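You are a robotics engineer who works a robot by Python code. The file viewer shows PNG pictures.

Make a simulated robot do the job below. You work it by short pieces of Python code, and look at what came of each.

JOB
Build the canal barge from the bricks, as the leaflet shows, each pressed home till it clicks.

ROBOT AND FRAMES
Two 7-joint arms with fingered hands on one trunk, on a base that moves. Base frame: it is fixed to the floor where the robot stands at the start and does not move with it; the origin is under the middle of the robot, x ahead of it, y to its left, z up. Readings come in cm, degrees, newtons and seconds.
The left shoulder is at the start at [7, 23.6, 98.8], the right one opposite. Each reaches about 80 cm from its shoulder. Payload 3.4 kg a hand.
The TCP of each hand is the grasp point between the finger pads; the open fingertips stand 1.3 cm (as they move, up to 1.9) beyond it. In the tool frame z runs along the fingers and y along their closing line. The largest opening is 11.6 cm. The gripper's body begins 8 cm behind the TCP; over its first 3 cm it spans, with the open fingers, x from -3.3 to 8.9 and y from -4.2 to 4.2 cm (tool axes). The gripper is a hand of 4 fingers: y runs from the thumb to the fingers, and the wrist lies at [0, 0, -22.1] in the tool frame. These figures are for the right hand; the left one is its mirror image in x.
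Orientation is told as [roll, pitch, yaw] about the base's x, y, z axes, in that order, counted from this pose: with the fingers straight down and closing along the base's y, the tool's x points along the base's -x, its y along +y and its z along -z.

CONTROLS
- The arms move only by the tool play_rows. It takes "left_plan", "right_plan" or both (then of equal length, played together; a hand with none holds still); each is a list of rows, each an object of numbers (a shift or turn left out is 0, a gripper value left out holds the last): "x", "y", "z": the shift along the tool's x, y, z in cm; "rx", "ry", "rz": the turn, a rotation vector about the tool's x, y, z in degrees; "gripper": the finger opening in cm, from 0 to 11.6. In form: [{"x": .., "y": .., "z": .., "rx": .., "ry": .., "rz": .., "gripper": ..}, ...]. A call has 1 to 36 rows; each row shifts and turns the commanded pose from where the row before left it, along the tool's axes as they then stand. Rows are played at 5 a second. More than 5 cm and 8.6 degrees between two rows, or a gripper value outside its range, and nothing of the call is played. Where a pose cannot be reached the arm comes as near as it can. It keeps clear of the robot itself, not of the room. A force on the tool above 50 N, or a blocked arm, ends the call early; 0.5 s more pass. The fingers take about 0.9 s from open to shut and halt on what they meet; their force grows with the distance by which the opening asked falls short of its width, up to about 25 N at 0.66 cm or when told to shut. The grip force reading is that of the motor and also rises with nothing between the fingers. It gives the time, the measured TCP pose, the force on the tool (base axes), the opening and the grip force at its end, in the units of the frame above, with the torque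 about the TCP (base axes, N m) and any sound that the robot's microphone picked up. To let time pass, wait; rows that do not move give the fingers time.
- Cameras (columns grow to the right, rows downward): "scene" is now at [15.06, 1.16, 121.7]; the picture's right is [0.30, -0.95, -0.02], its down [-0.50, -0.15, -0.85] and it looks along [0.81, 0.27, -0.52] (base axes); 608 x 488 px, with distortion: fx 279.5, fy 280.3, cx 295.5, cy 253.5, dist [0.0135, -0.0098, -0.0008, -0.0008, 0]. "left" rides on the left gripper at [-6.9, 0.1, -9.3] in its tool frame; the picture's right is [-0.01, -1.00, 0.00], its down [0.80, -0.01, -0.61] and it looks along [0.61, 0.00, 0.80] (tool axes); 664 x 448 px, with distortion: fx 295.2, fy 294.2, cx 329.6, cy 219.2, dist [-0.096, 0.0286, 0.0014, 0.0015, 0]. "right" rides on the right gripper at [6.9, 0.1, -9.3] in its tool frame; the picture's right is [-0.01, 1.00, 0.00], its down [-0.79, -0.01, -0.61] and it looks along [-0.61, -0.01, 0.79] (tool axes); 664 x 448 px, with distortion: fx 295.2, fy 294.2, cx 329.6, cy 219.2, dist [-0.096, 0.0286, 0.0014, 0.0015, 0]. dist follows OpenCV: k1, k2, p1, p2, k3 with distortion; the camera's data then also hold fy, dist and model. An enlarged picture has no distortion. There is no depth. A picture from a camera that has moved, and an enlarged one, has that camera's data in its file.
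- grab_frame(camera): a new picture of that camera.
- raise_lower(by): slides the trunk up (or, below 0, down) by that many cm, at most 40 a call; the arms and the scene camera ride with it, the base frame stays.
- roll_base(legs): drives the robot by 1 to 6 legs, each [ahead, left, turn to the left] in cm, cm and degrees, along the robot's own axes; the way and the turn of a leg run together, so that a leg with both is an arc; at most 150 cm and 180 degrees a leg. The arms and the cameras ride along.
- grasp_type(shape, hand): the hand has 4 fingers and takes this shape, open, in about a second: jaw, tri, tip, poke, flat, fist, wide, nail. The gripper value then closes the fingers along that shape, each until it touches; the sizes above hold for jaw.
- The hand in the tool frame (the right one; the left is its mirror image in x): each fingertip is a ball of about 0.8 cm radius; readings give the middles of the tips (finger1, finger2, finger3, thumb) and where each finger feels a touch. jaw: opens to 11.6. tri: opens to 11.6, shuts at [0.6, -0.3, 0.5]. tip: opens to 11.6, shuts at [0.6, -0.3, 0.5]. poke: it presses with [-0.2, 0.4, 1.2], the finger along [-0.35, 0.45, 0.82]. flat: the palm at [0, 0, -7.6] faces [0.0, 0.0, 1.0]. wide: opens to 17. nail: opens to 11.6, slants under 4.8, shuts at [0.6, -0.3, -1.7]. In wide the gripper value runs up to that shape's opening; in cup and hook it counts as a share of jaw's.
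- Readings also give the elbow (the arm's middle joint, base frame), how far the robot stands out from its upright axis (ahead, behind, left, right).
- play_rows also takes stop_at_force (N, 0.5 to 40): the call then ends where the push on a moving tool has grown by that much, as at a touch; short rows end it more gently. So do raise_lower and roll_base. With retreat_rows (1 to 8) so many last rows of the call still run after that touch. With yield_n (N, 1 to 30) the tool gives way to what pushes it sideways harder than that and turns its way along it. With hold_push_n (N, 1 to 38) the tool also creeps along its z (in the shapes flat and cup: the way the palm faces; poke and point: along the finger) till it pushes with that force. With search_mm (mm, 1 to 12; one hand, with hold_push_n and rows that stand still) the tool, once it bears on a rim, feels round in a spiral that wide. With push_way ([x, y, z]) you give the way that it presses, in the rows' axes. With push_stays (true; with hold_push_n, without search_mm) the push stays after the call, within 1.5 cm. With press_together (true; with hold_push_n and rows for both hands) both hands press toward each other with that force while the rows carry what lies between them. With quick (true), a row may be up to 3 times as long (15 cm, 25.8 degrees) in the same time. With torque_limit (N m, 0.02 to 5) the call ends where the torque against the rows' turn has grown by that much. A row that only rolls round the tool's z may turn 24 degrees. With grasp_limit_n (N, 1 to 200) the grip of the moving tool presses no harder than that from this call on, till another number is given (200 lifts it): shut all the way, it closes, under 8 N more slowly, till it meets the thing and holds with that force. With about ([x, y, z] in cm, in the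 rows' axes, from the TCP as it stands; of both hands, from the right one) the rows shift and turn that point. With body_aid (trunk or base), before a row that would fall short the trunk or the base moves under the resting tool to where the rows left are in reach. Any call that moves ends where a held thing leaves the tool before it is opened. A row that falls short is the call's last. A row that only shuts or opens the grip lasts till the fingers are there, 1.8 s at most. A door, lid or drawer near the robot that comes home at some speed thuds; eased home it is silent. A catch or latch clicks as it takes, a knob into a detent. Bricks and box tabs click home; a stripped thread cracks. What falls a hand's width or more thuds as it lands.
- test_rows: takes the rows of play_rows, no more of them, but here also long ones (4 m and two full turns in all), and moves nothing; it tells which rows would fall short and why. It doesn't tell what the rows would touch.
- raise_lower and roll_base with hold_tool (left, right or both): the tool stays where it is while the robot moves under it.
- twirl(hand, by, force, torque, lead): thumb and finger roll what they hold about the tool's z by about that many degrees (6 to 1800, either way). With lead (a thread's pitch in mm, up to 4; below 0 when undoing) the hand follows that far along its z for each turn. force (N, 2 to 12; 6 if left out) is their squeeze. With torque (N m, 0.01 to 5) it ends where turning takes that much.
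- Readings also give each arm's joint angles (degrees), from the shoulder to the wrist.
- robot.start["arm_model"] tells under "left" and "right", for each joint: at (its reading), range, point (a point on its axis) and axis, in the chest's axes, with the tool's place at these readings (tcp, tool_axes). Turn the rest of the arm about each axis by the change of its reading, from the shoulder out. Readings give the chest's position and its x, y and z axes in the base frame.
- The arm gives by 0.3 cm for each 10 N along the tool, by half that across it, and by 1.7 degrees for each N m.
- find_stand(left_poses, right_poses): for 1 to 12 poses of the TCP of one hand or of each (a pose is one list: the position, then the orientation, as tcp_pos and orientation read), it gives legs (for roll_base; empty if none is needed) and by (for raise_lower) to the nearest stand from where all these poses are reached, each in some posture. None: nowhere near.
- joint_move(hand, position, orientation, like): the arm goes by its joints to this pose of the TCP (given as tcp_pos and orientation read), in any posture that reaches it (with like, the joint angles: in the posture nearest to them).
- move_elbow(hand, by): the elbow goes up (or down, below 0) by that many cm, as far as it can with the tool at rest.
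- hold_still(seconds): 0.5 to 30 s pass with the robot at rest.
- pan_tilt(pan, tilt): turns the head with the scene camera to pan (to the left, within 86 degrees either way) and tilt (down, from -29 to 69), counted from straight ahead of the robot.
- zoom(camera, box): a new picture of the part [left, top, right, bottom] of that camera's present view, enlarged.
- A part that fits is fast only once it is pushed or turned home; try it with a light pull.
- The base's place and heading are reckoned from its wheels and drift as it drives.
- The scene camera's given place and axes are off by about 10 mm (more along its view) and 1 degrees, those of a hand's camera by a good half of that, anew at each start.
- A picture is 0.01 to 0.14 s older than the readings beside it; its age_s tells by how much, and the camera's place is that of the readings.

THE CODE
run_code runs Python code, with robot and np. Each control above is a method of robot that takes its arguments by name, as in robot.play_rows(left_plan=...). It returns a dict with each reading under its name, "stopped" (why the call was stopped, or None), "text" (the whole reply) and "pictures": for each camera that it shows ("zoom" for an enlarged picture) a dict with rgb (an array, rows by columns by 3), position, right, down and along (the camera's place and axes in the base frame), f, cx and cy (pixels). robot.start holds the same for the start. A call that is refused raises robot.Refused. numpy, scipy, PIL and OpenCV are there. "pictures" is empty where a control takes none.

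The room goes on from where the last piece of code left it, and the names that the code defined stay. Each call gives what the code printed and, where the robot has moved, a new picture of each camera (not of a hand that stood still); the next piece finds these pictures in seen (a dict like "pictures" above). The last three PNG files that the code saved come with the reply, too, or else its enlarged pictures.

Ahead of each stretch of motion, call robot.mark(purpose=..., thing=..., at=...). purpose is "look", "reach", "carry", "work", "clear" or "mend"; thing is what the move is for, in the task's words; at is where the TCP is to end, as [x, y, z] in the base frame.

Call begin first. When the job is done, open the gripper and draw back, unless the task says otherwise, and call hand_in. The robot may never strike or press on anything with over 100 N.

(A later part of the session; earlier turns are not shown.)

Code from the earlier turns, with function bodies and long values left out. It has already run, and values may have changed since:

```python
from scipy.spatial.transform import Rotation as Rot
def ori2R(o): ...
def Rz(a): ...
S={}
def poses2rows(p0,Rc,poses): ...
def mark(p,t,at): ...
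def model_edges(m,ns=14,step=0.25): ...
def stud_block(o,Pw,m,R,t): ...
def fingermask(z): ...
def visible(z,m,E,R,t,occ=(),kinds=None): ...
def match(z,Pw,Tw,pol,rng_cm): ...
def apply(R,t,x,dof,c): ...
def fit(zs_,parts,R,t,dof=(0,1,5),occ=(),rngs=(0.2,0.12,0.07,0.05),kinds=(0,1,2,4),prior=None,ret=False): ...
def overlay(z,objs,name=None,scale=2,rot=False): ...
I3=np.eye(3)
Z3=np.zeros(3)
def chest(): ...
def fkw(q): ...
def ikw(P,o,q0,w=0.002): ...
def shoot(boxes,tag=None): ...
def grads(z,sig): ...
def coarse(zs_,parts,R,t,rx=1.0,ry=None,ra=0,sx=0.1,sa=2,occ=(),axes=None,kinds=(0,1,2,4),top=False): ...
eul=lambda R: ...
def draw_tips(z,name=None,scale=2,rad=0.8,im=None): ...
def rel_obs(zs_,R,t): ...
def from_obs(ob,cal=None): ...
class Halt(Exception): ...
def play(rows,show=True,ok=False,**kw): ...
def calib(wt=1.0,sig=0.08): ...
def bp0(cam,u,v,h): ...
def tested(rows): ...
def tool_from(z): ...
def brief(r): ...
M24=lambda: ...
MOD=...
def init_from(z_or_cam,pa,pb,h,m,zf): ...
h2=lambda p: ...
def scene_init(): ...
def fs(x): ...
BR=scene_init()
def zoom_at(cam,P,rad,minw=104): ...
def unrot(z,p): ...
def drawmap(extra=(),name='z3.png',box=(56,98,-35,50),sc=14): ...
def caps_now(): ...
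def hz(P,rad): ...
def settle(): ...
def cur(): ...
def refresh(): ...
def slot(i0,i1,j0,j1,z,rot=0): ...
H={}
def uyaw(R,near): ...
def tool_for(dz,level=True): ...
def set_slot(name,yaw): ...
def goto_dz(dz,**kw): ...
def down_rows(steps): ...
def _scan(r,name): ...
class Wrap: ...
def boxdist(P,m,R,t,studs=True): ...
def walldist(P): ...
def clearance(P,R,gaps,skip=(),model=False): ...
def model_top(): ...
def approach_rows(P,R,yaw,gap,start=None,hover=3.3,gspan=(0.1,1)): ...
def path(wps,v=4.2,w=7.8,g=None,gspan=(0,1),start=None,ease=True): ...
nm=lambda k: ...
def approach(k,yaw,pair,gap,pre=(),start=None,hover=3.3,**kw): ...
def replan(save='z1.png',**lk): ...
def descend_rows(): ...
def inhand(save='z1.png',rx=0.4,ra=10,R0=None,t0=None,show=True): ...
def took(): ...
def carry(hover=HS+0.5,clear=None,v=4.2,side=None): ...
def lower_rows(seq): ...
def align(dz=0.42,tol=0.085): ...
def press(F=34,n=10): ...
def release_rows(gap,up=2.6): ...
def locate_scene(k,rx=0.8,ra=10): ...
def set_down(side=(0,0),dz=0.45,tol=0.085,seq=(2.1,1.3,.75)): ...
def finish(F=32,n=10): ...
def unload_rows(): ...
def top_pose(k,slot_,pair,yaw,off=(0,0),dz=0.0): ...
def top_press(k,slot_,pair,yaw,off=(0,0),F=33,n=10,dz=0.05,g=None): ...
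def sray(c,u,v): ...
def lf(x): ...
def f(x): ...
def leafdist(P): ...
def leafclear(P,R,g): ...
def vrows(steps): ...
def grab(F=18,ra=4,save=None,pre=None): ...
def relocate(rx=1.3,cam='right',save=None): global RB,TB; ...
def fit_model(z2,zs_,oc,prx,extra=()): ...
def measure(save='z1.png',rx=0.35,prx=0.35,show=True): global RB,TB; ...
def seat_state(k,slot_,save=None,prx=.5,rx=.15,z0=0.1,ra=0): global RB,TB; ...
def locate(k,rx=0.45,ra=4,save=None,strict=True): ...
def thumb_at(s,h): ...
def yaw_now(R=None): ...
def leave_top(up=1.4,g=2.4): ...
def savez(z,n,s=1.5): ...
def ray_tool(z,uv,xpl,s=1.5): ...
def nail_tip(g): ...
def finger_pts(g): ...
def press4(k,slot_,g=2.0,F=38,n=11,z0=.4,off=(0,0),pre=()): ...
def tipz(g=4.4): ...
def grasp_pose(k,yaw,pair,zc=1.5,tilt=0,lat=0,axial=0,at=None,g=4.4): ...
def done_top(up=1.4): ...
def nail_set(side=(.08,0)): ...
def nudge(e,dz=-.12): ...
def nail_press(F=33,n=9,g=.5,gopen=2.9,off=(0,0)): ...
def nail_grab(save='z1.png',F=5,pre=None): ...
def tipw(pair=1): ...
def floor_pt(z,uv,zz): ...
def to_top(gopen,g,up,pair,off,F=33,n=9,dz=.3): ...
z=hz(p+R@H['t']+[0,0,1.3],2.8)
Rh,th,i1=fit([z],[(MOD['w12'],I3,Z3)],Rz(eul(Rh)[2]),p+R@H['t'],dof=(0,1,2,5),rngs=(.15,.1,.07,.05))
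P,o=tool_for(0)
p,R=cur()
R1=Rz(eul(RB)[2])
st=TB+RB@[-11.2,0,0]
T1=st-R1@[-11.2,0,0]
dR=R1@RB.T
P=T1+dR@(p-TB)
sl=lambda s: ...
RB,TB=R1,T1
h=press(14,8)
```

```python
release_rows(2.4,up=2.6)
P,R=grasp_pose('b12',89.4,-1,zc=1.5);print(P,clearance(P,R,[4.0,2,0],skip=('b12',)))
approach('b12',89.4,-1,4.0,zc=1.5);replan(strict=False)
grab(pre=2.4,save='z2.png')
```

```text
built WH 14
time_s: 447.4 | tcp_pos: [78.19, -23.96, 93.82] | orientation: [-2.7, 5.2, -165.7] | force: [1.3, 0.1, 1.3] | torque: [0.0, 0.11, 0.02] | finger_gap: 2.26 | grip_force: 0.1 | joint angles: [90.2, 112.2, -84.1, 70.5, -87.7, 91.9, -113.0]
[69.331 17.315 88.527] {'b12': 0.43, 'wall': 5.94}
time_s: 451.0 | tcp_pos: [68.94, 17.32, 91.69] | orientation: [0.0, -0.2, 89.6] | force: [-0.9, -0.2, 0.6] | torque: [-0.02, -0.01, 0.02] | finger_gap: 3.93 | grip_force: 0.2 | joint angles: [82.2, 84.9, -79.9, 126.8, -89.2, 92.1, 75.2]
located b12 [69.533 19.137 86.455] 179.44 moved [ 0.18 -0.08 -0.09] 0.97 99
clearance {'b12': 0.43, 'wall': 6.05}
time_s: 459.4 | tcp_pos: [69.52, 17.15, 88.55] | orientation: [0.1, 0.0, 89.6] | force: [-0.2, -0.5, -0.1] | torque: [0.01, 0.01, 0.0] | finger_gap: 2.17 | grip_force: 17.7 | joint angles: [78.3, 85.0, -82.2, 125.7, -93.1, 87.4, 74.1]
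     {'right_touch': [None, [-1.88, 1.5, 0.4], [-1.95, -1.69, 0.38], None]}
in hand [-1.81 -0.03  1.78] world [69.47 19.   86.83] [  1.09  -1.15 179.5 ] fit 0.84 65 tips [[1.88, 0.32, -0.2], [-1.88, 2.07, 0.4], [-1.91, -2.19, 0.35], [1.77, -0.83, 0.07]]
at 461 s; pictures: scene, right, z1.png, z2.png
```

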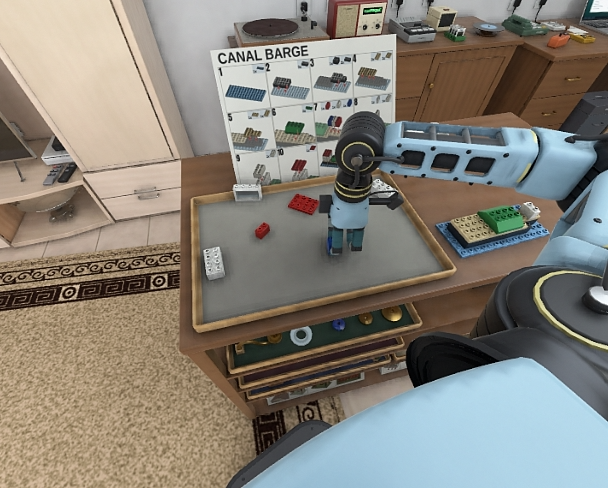

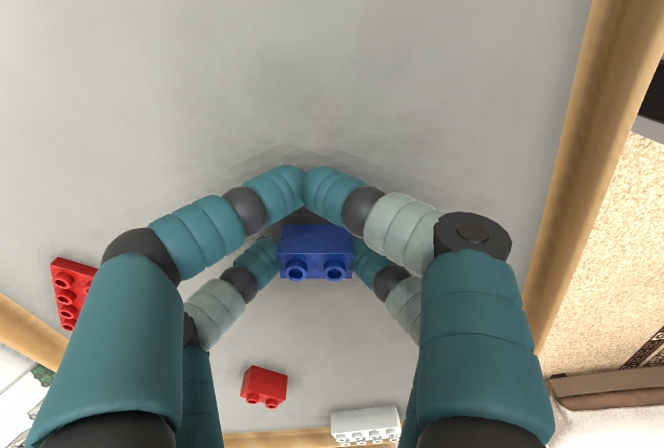

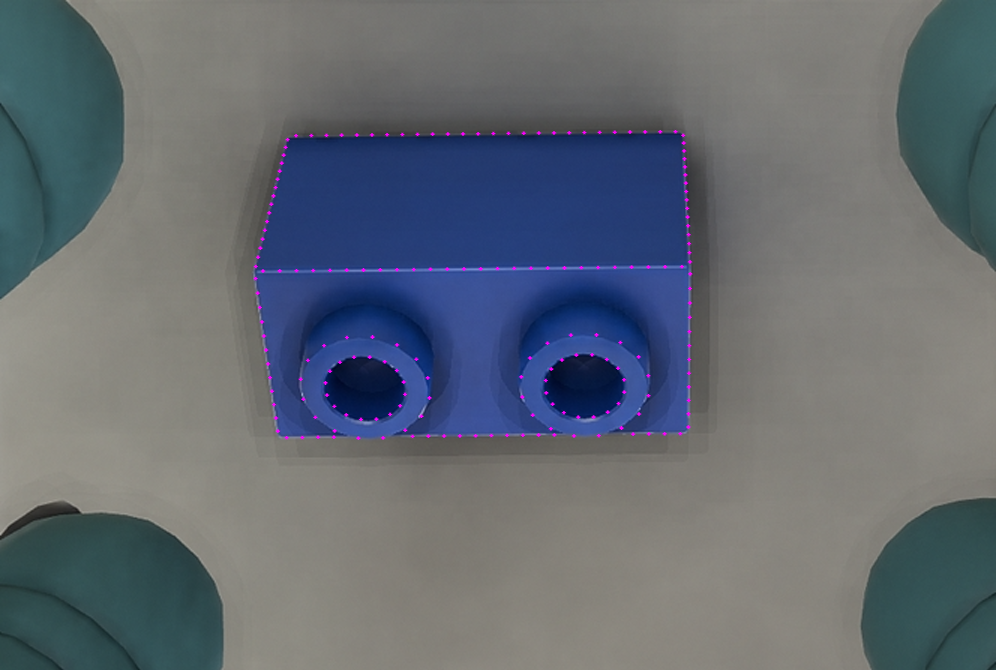

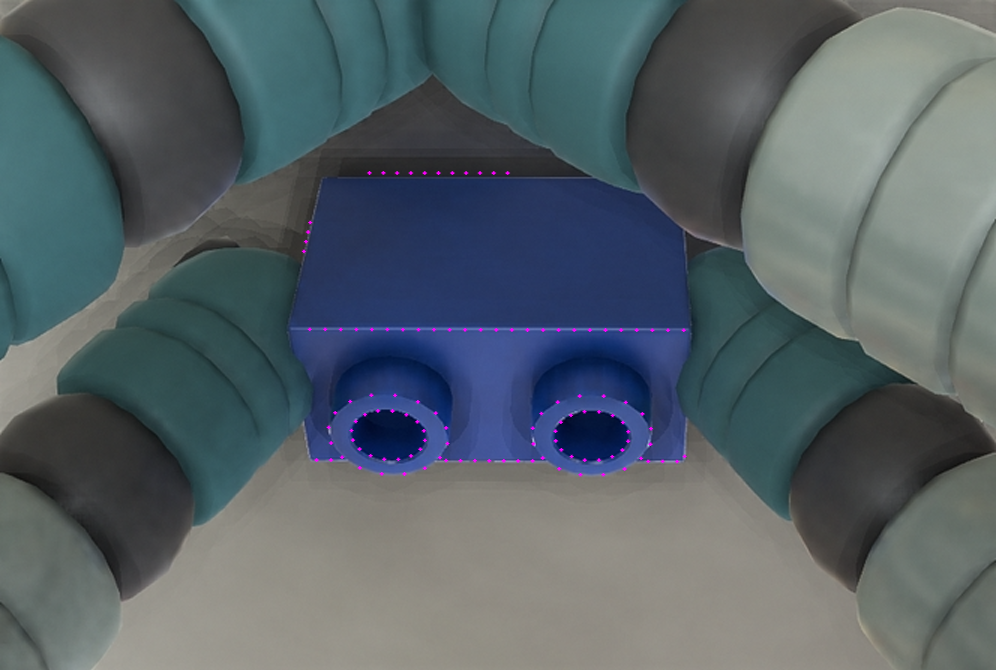

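```python
set_slot('BL',106);P,o=tool_for(0);print(P,o,clearance(P,ori2R(o),[2.6,3.8,0],model=True))
carry(hover=2.6,side=(-.3,0,0))
inhand(save='z2.png',ra=2);relocate(1.1);measure()
```

```text
[ 76.299 -24.422  90.947] [ -1.261  -1.044 105.359] {'built11': 0.02, 'built14': 0.08, 'built10': 0.59, 'built6': 0.66}
time_s: 465.8 | tcp_pos: [76.25, -24.08, 93.56] | orientation: [-1.3, -1.0, 105.4] | force: [0.4, 0.3, 0.3] | torque: [0.01, 0.02, -0.02] | finger_gap: 2.17 | grip_force: 18.4 | joint angles: [88.4, 114.1, -83.5, 74.1, -89.3, 94.1, -22.3]
     {'right_touch': [None, [-1.83, 1.52, 0.41], [-1.85, -1.72, 0.4], None]}
in hand [-1.86 -0.07  1.78] world [ 75.9  -22.26  91.72] [  -0.99    0.41 -165.19] fit 0.84 64 tips [[1.88, 0.32, -0.2], [-1.88, 2.07, 0.4], [-1.91, -2.19, 0.35], [1.77, -0.83, 0.07]]
plate by right [ 74.31 -17.39  85.86] [ -0.02  -0.06 -74.77] moved [-0.1  -0.16 -0.13] 0.42 0.68 809
in hand [-1.82 -0.04  1.75] fit 0.97 74 | plate [ 74.3  -17.38  85.86] [  0.03  -0.08 -74.73] fit 0.71 897
  brick vs slot: shift [-0.418  0.237  2.686] turn [-0.12  0.66  0.04]
at 472 s; pictures: scene, right, z2.png, z1.png
```

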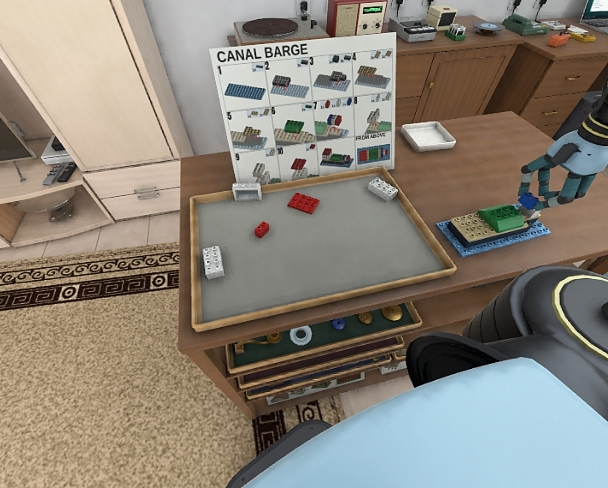

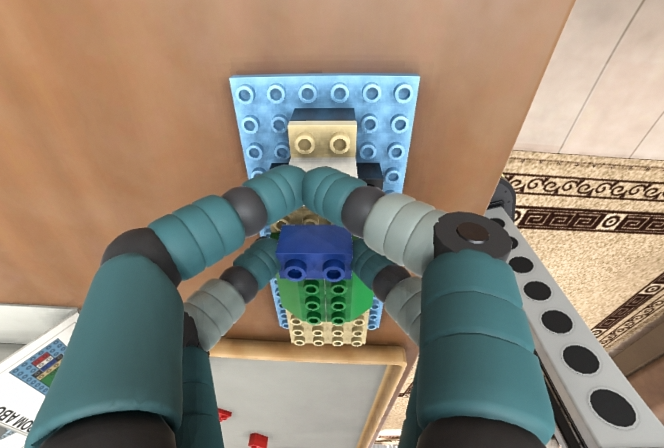

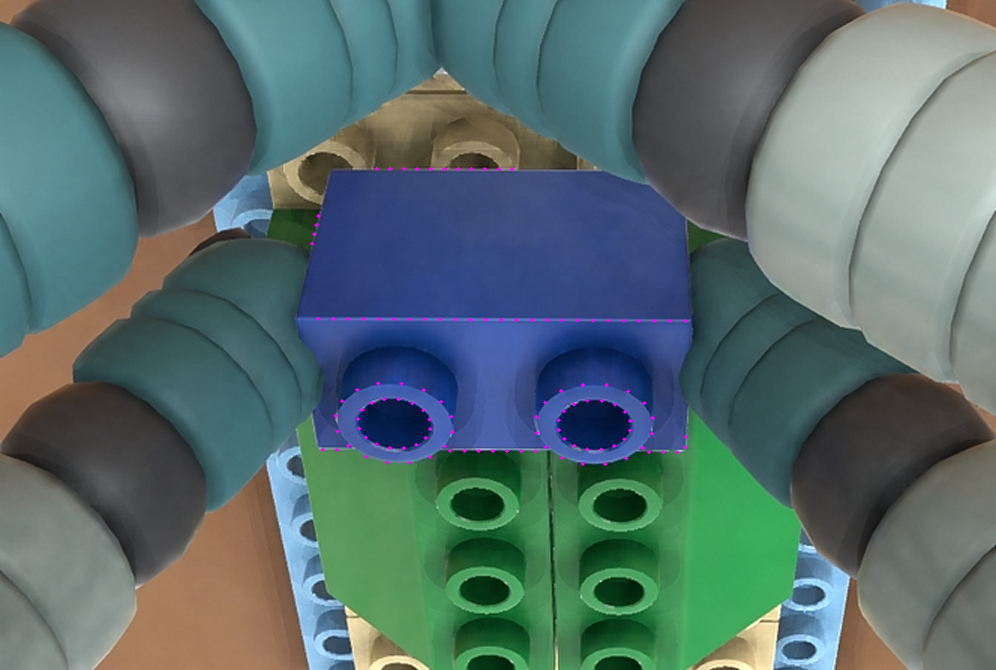

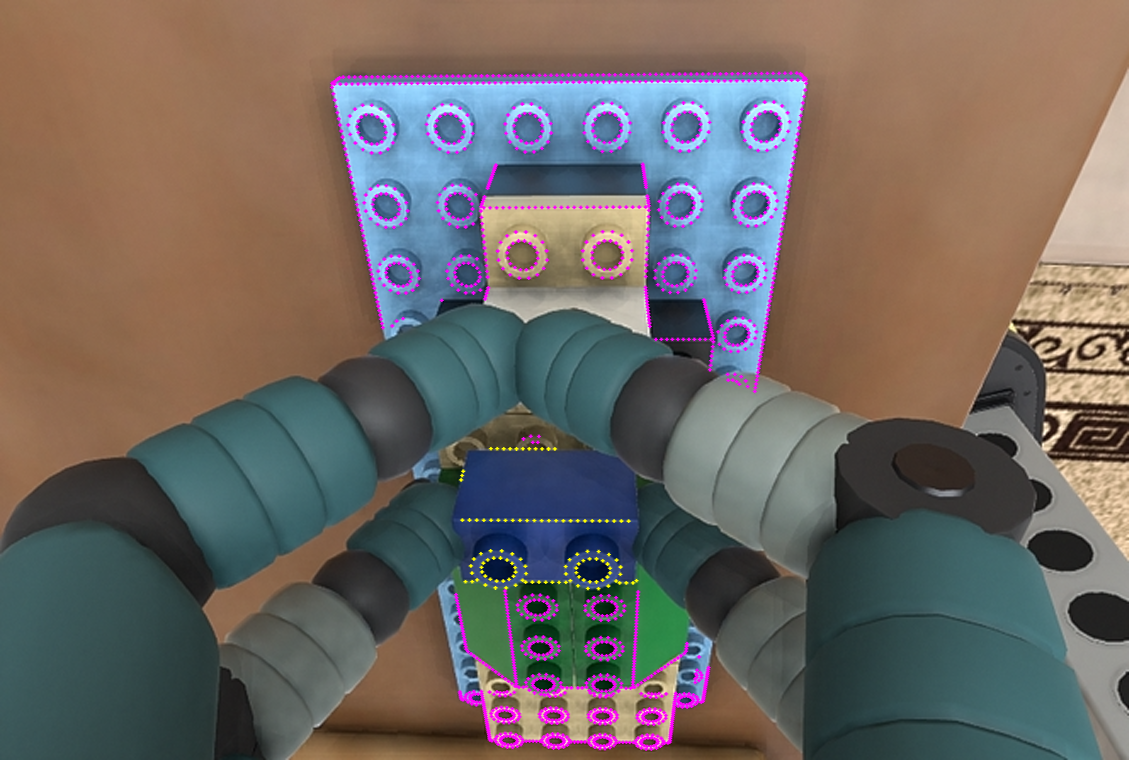

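```python
def set_small(side,F=14,n=7,bias=(0,0)):
    s_=np.array(side,float);b=np.array(bias,float)
    e0=(RB.T@(cur()[0]+cur()[1]@H['t']-TB)-H['slot'][1])[2]
    r=play(lower_rows([(h,s_*f+b) for h,f in((2.15,1),(1.45,.8),(.8,.4)) if h<e0-.15]),show=False)
    e,er=measure(None,rx=.15,prx=.3)
    if e[2]<.5 or np.abs(e[:2]-b).max()>.35: raise Halt('check')
    r=play(lower_rows([(.6,b),(.42,b)]));h0=r.get('heard')
    h=press(F,n);print('HEARD',h0,h);inhand(save=None,ra=0,rx=.25);e,er=measure(rx=.12,prx=.4)
    savez(zoom_at('scene',TB+RB@H['slot'][1],5),'z2.png');return h0 or h
h=set_small((-.2,0))
```

```text
in hand [-1.84 -0.04  1.76] fit 0.93 71 | plate [ 74.28 -17.56  85.91] [  0.    -0.26 -74.62] fit 0.66 780
  brick vs slot: shift [-0.008  0.033  0.791] turn [-0.38  0.47  0.44]
time_s: 480.4 | tcp_pos: [76.27, -24.49, 91.36] | orientation: [-1.9, 0.2, 104.8] | force: [0.0, -0.7, 3.3] | torque: [0.05, 0.04, 0.01] | finger_gap: 2.17 | grip_force: 17.7 | joint angles: [88.0, 115.2, -88.7, 75.4, -88.5, 88.0, -21.7]
     {'right_touch': [None, [-1.89, 1.49, 0.42], [-1.94, -1.75, 0.38], None]}
time_s: 483.7 | tcp_pos: [76.12, -24.54, 90.82] | orientation: [-1.9, 0.0, 104.9] | force: [2.9, -2.3, 10.7] | torque: [0.2, 0.07, -0.04] | finger_gap: 2.17 | grip_force: 17.9 | joint angles: [87.8, 115.1, -89.7, 75.0, -87.8, 86.8, -22.1]
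     {'right_mean force': [0.69, -0.59, 4.65], 'right_touch': [None, [-1.86, 1.42, 0.32], [-1.94, -1.71, 0.44], None], 'heard': 'click'}
   tips [[1.88, 0.32, -0.2], [-1.85, 1.94, 0.4], [-1.91, -2.19, 0.35], [1.77, -0.83, 0.07]]
HEARD None click
in hand [-1.86 -0.06  1.67] world [ 75.67 -22.71  89.29] [   0.39   -0.25 -164.69] fit 0.83 70 tips [[1.88, 0.32, -0.2], [-1.85, 1.94, 0.4], [-1.91, -2.19, 0.35], [1.77, -0.83, 0.07]]
in hand [-1.84 -0.05  1.67] fit 0.87 73 | plate [ 74.22 -17.31  86.09] [  0.    -0.05 -74.81] fit 0.67 773
  brick vs slot: shift [-0.005 -0.03   0.   ] turn [-0.45 -0.38  0.33]
at 490 s; pictures: scene, right, left, z1.png, z2.png
```

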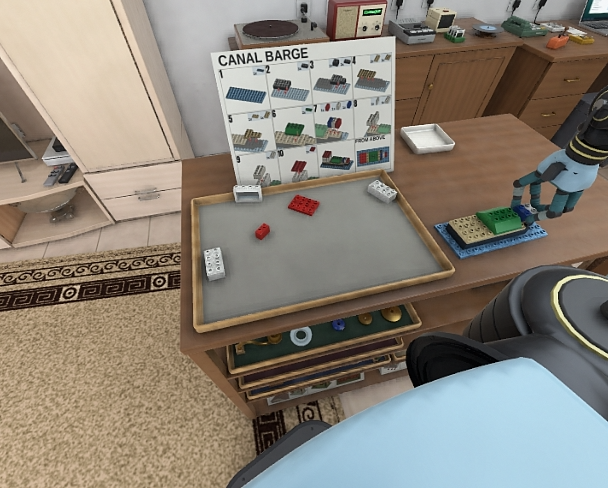

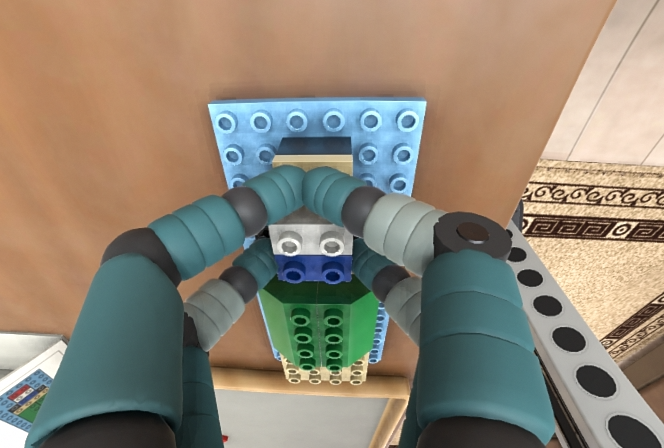

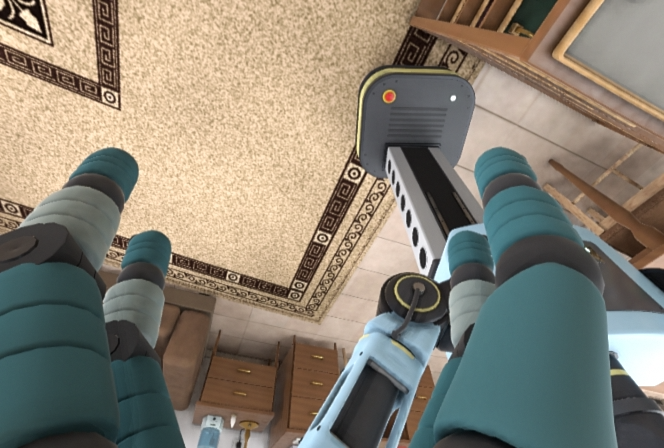

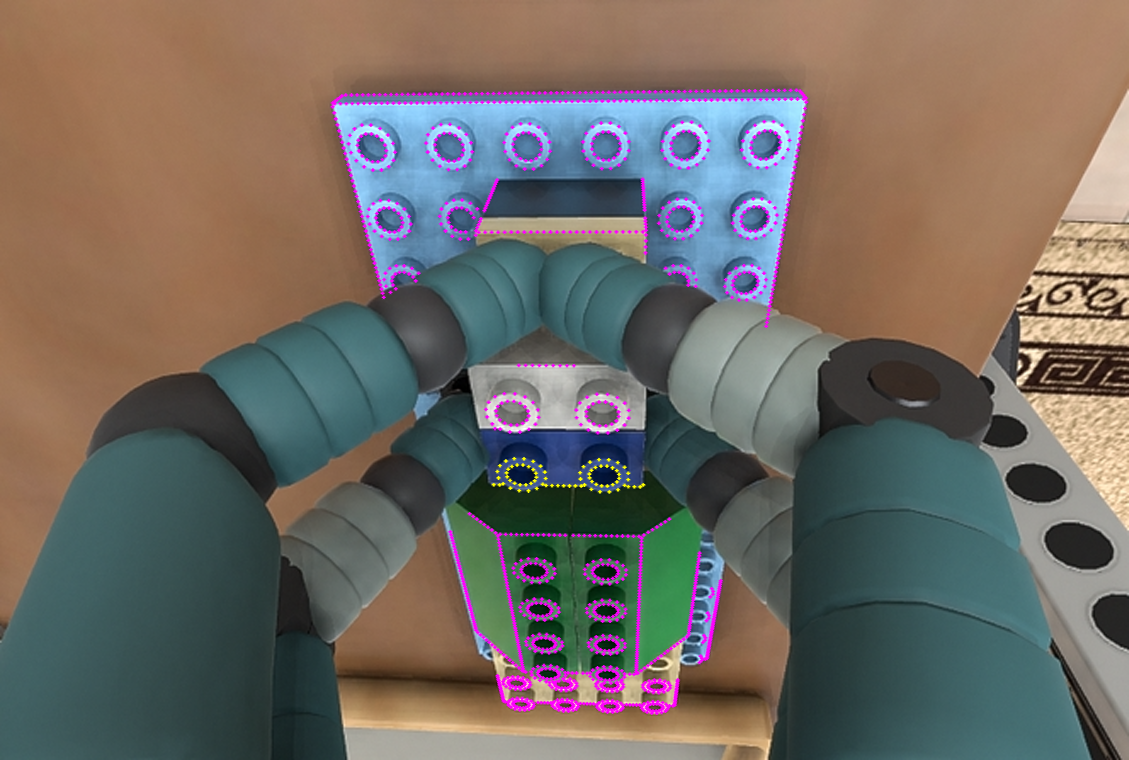

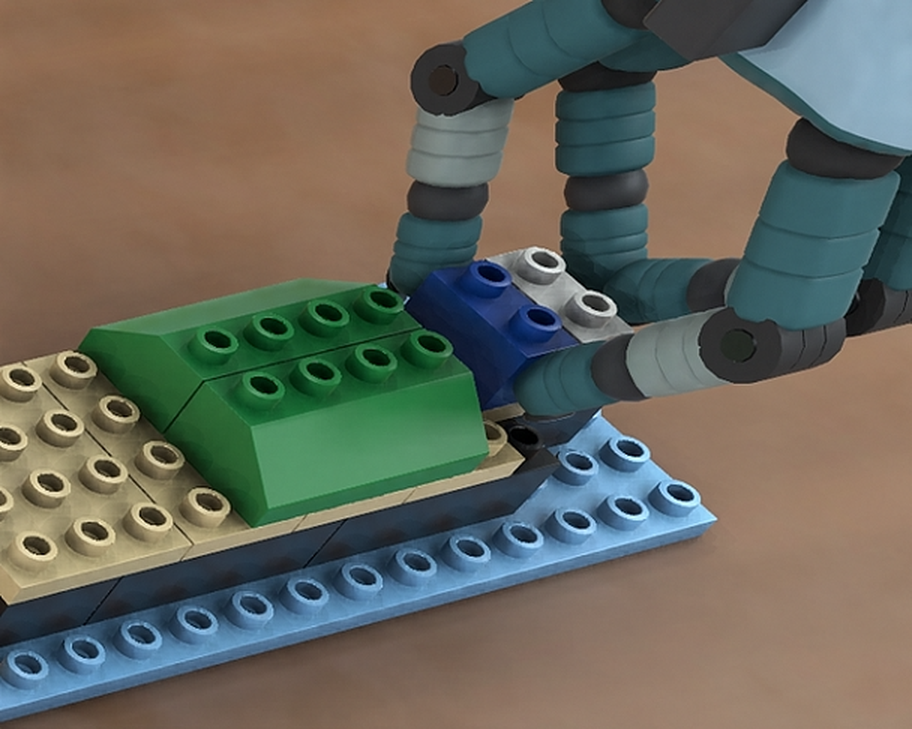

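```python
release_rows(3.9,up=2.6)
P,R=grasp_pose('r12',54.5,-1,zc=1.55);print(P,clearance(P,R,[4.0,2,0],skip=('r12',)))
approach('r12',54.5,-1,4.0,zc=1.55);replan(strict=False)
grab(pre=2.4,save='z2.png')
```

```text
built BL 15
time_s: 492.5 | tcp_pos: [76.13, -24.63, 93.06] | orientation: [-1.8, 0.1, 104.9] | force: [-0.6, -0.2, -0.2] | torque: [0.01, 0.04, -0.03] | finger_gap: 3.82 | grip_force: 0.1 | joint angles: [86.5, 115.1, -85.0, 75.2, -88.5, 90.4, -21.8]
[73.469 32.115 88.611] {'r12': 0.43, 'r34': 5.87, 'wall': 9}
time_s: 496.7 | tcp_pos: [73.49, 32.16, 91.96] | orientation: [-0.1, -0.1, 54.6] | force: [0.7, 0.2, 0.5] | torque: [0.02, 0.03, -0.03] | finger_gap: 3.89 | grip_force: 0.1 | joint angles: [87.4, 51.6, -84.5, 100.1, -91.2, 93.7, 116.7]
located r12 [74.367 33.707 86.474] -35.78 moved [-0.2   0.05 -0.11] 0.92 94
clearance {'r12': 0.43, 'r34': 6.0, 'wall': 9}
time_s: 504.3 | tcp_pos: [73.19, 32.07, 88.85] | orientation: [0.3, 0.2, 54.1] | force: [-0.9, -0.6, -0.2] | torque: [0.0, 0.0, -0.03] | finger_gap: 2.15 | grip_force: 17.9 | joint angles: [84.0, 51.8, -85.8, 100.3, -93.5, 90.1, 117.2]
     {'right_touch': [None, [-1.95, 1.6, 0.42], [-1.92, -1.57, 0.48], None]}
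in hand [-1.95  0.04  1.92] world [74.3  33.58 86.85] [ -1.25   0.47 -35.38] fit 0.83 64 tips [[1.88, 0.34, -0.19], [-1.91, 2.06, 0.29], [-1.88, -2.06, 0.41], [1.88, -0.81, -0.04]]
at 506 s; pictures: scene, right, left, z1.png, z2.png
```

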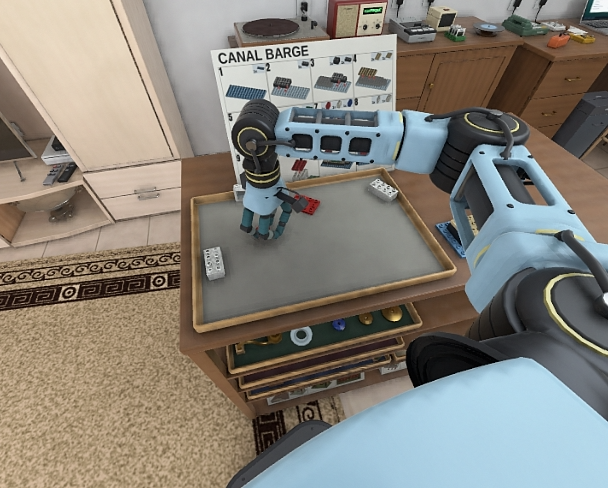

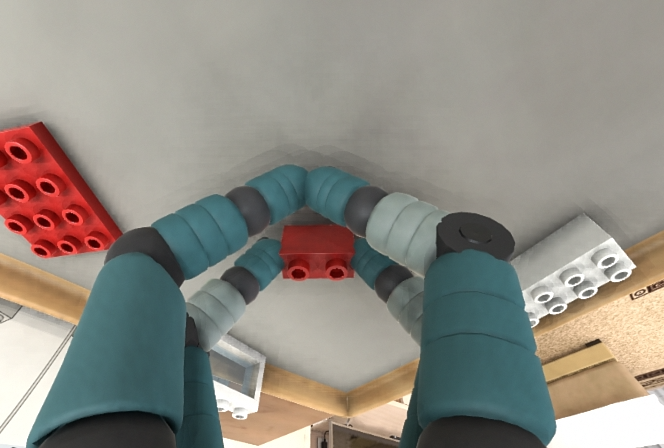

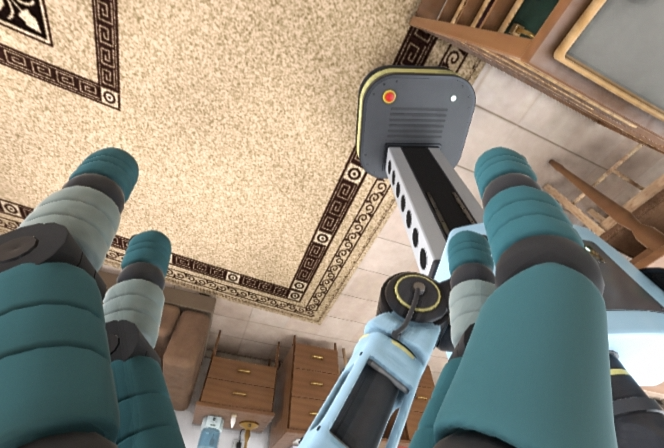

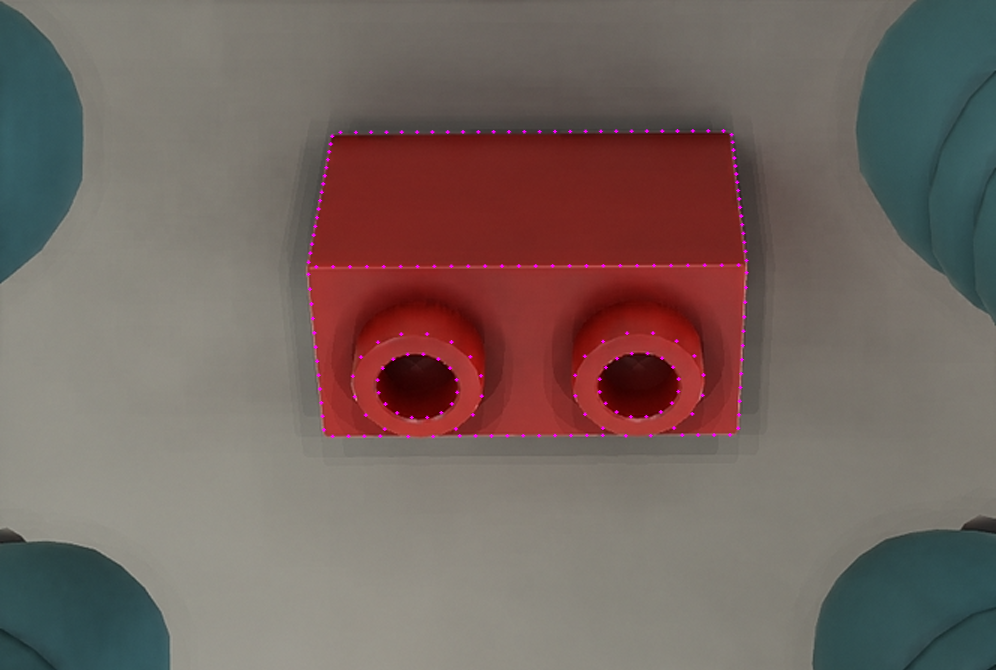

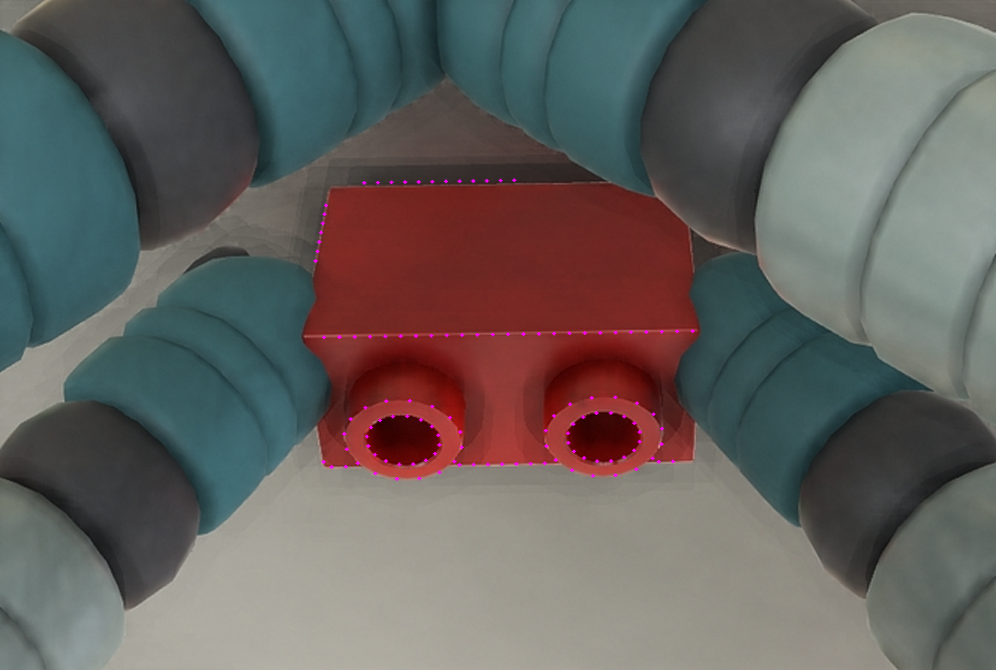

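```python
set_slot('RD',106);P,o=tool_for(0);print(P,o,clearance(P,ori2R(o),[2.6,3.8],model=True))
carry(hover=2.6,side=(.3,0,0))
inhand(save='z2.png',ra=2);relocate(1.1);measure()
```

```text
[ 77.06  -27.701  91.182] [ -0.074  -0.867 104.628] {'built14': 0.21, 'built11': 0.5, 'built6': 1.05, 'built15': 1.73}
time_s: 511.7 | tcp_pos: [76.91, -27.7, 93.6] | orientation: [-0.4, -1.0, 104.5] | force: [-0.6, 0.0, 0.6] | torque: [0.03, 0.01, -0.01] | finger_gap: 2.14 | grip_force: 18.0 | joint angles: [86.3, 109.3, -83.3, 60.9, -89.5, 93.5, -29.9]
     {'right_touch': [None, [-1.94, 1.59, 0.4], [-1.88, -1.52, 0.42], None]}
in hand [-1.97 -0.    1.89] world [ 76.39 -25.99  91.74] [ 1.15 -0.79 14.52] fit 0.91 71 tips [[1.88, 0.34, -0.19], [-1.91, 2.06, 0.29], [-1.88, -2.06, 0.41], [1.88, -0.81, -0.04]]
plate by right [ 74.21 -17.34  85.99] [  0.18   0.09 -74.78] moved [-0.01 -0.03 -0.1 ] 0.72 0.63 405
in hand [-1.99 -0.01  1.92] fit 0.95 73 | plate [ 74.22 -17.36  86.01] [  0.28   0.04 -74.79] fit 0.68 437
  brick vs slot: shift [ 0.072 -0.137  2.511] turn [ 0.64  0.84 -0.78]
at 518 s; pictures: scene, right, z2.png, z1.png
```

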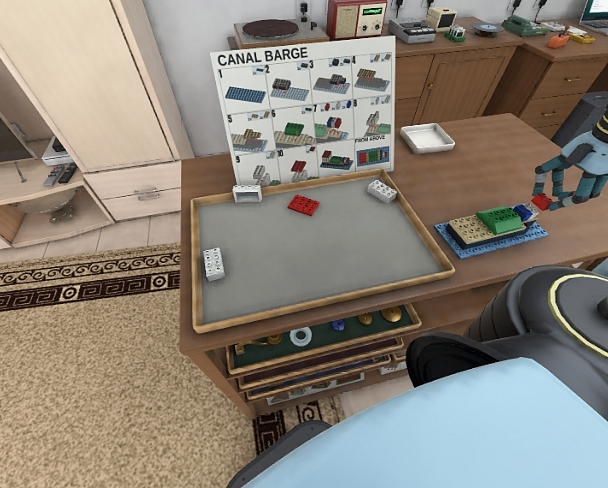

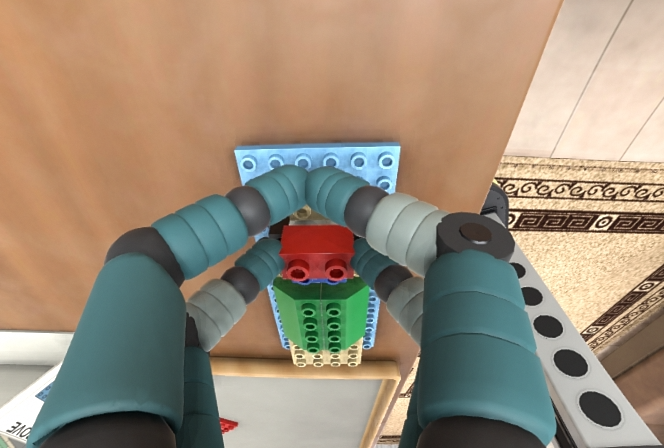

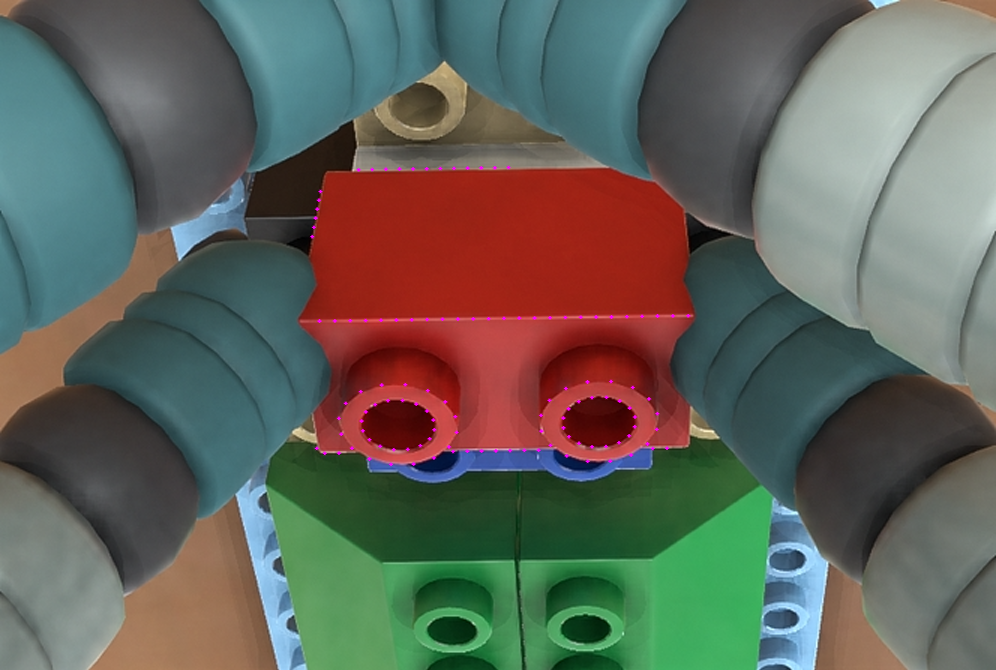

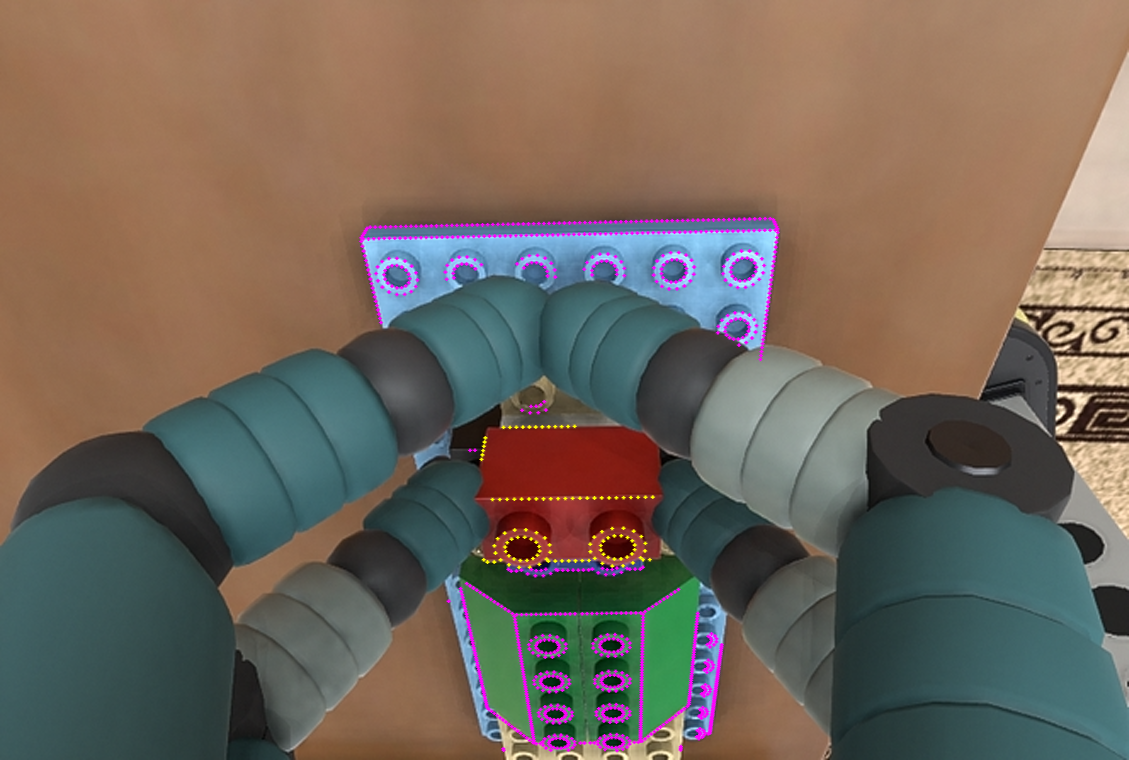

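```python
h=set_small((.24,0))
```

```text
in hand [-1.98 -0.    1.92] fit 0.87 67 | plate [ 74.33 -17.35  86.03] [  0.01   0.02 -74.83] fit 0.58 605
  brick vs slot: shift [0.061 0.067 0.746] turn [-0.12 -0.2  -0.18]
time_s: 525.7 | tcp_pos: [77.15, -27.77, 91.5] | orientation: [0.4, -0.2, 104.9] | force: [-0.3, 0.8, 0.2] | torque: [-0.03, -0.01, 0.02] | finger_gap: 2.14 | grip_force: 17.5 | joint angles: [85.5, 109.0, -87.0, 61.3, -88.2, 90.0, -29.8]
     {'right_touch': [None, [-1.97, 1.59, 0.45], [-1.93, -1.61, 0.42], None]}
time_s: 528.6 | tcp_pos: [77.03, -27.69, 91.11] | orientation: [0.2, -0.4, 105.4] | force: [1.7, -2.7, 8.0] | torque: [0.14, 0.05, -0.03] | finger_gap: 2.15 | grip_force: 17.5 | joint angles: [85.3, 108.8, -88.2, 60.8, -87.1, 88.9, -30.5]
     {'right_mean force': [0.47, -0.37, 4.26], 'right_touch': [None, [-1.91, 1.53, 0.38], [-1.94, -1.6, 0.43], None], 'heard': 'click'}
   tips [[1.88, 0.34, -0.19], [-1.91, 2.06, 0.29], [-1.88, -2.06, 0.41], [1.88, -0.81, -0.04]]
HEARD None click
in hand [-2.02  0.    1.83] world [ 76.48 -25.77  89.24] [ 0.72 -0.05 15.48] fit 0.86 67 tips [[1.88, 0.34, -0.19], [-1.91, 2.06, 0.29], [-1.88, -2.06, 0.41], [1.88, -0.81, -0.04]]
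in hand [-2.01 -0.01  1.82] fit 0.87 68 | plate [ 74.21 -17.33  86.01] [ -0.01  -0.24 -74.9 ] fit 0.57 612
  brick vs slot: shift [-0.055  0.009 -0.002] turn [ 0.42  1.18 -0.44]
at 534 s; pictures: scene, right, left, z1.png, z2.png
```

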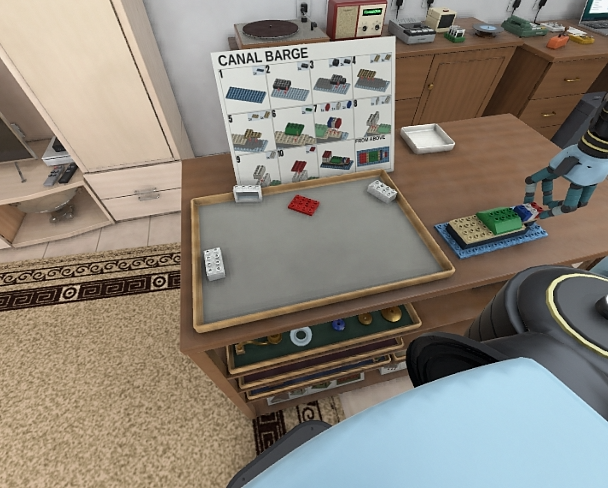

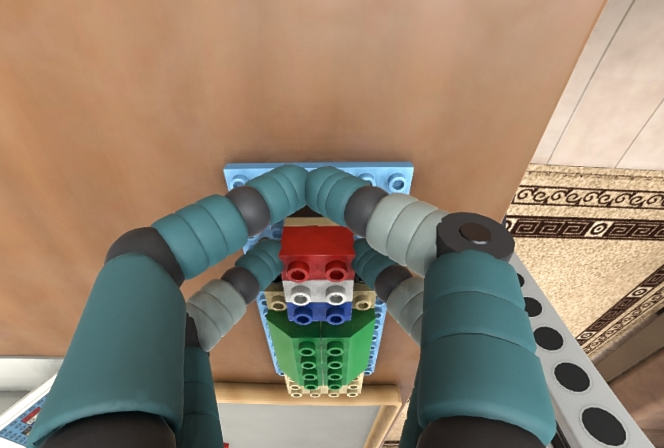

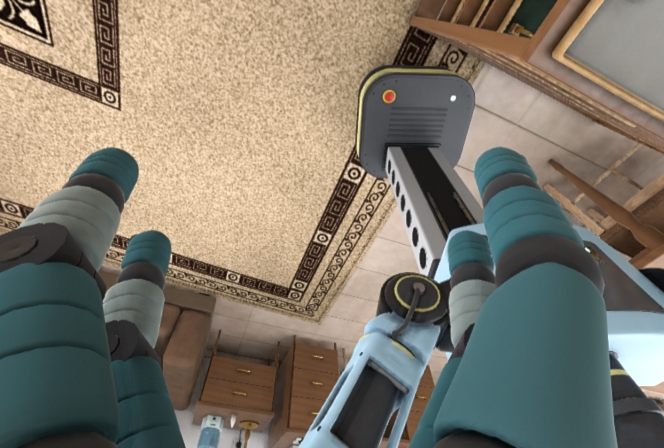

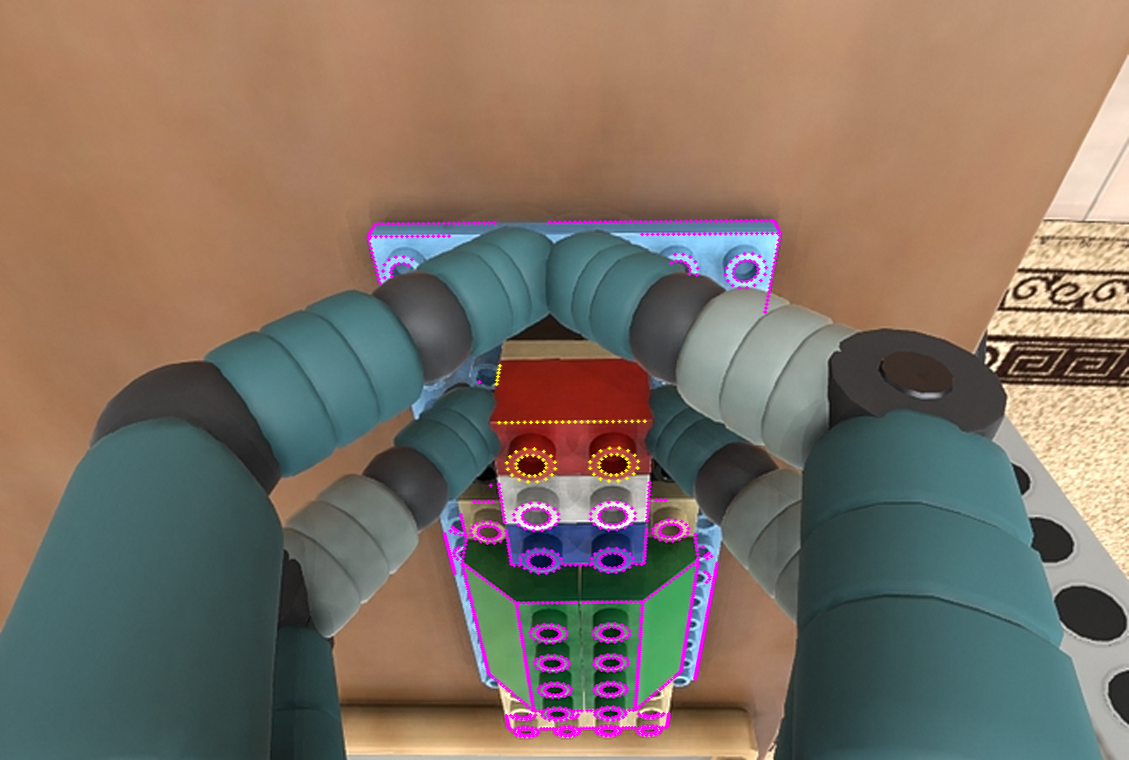

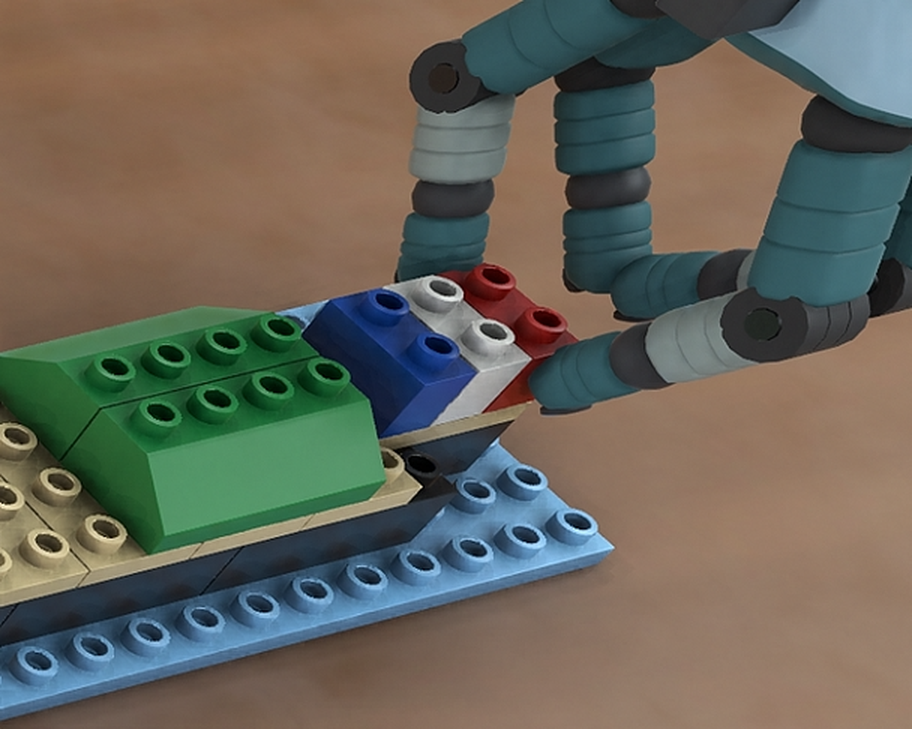

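```python
for g in(3.6,3.8):
    P,R=grasp_pose('w1',195.6,0,zc=1.55);print(g,P,clearance(P,R,[g]))
P,R=grasp_pose('win',90,0,zc=3.5);print(P,clearance(P,R,[2.4]),leafclear(P,R,2.4),MOD['win'])
P,R=grasp_pose('w2',131,1,zc=1.55);print(P,clearance(P,R,[7.2,4,0],skip=('w2',)),leafclear(P,R,7.2))
savez(zoom_at('scene',BR['win'][1]+[0,0,2],4),'z1.png');savez(robot.zoom(camera='scene',box=[360,105,395,140])['pictures']['zoom'],'z2.png')
```

```text
3.6 [66.058 43.031 88.553] {'w1': 0.23, 'wall': 0.35}
3.8 [66.058 43.031 88.553] {'wall': 0.25, 'w1': 0.33}
[85.998 37.698 90.552] {'win': 0.42, 'wall': 1.22} 0.88 {'n': (4, 1), 'h': 3.84}
[85.772  6.191 88.43 ] {'wall': 0.29, 'w2': 0.43} 4.02
at 537 s; pictures: z1.png, z2.png
```

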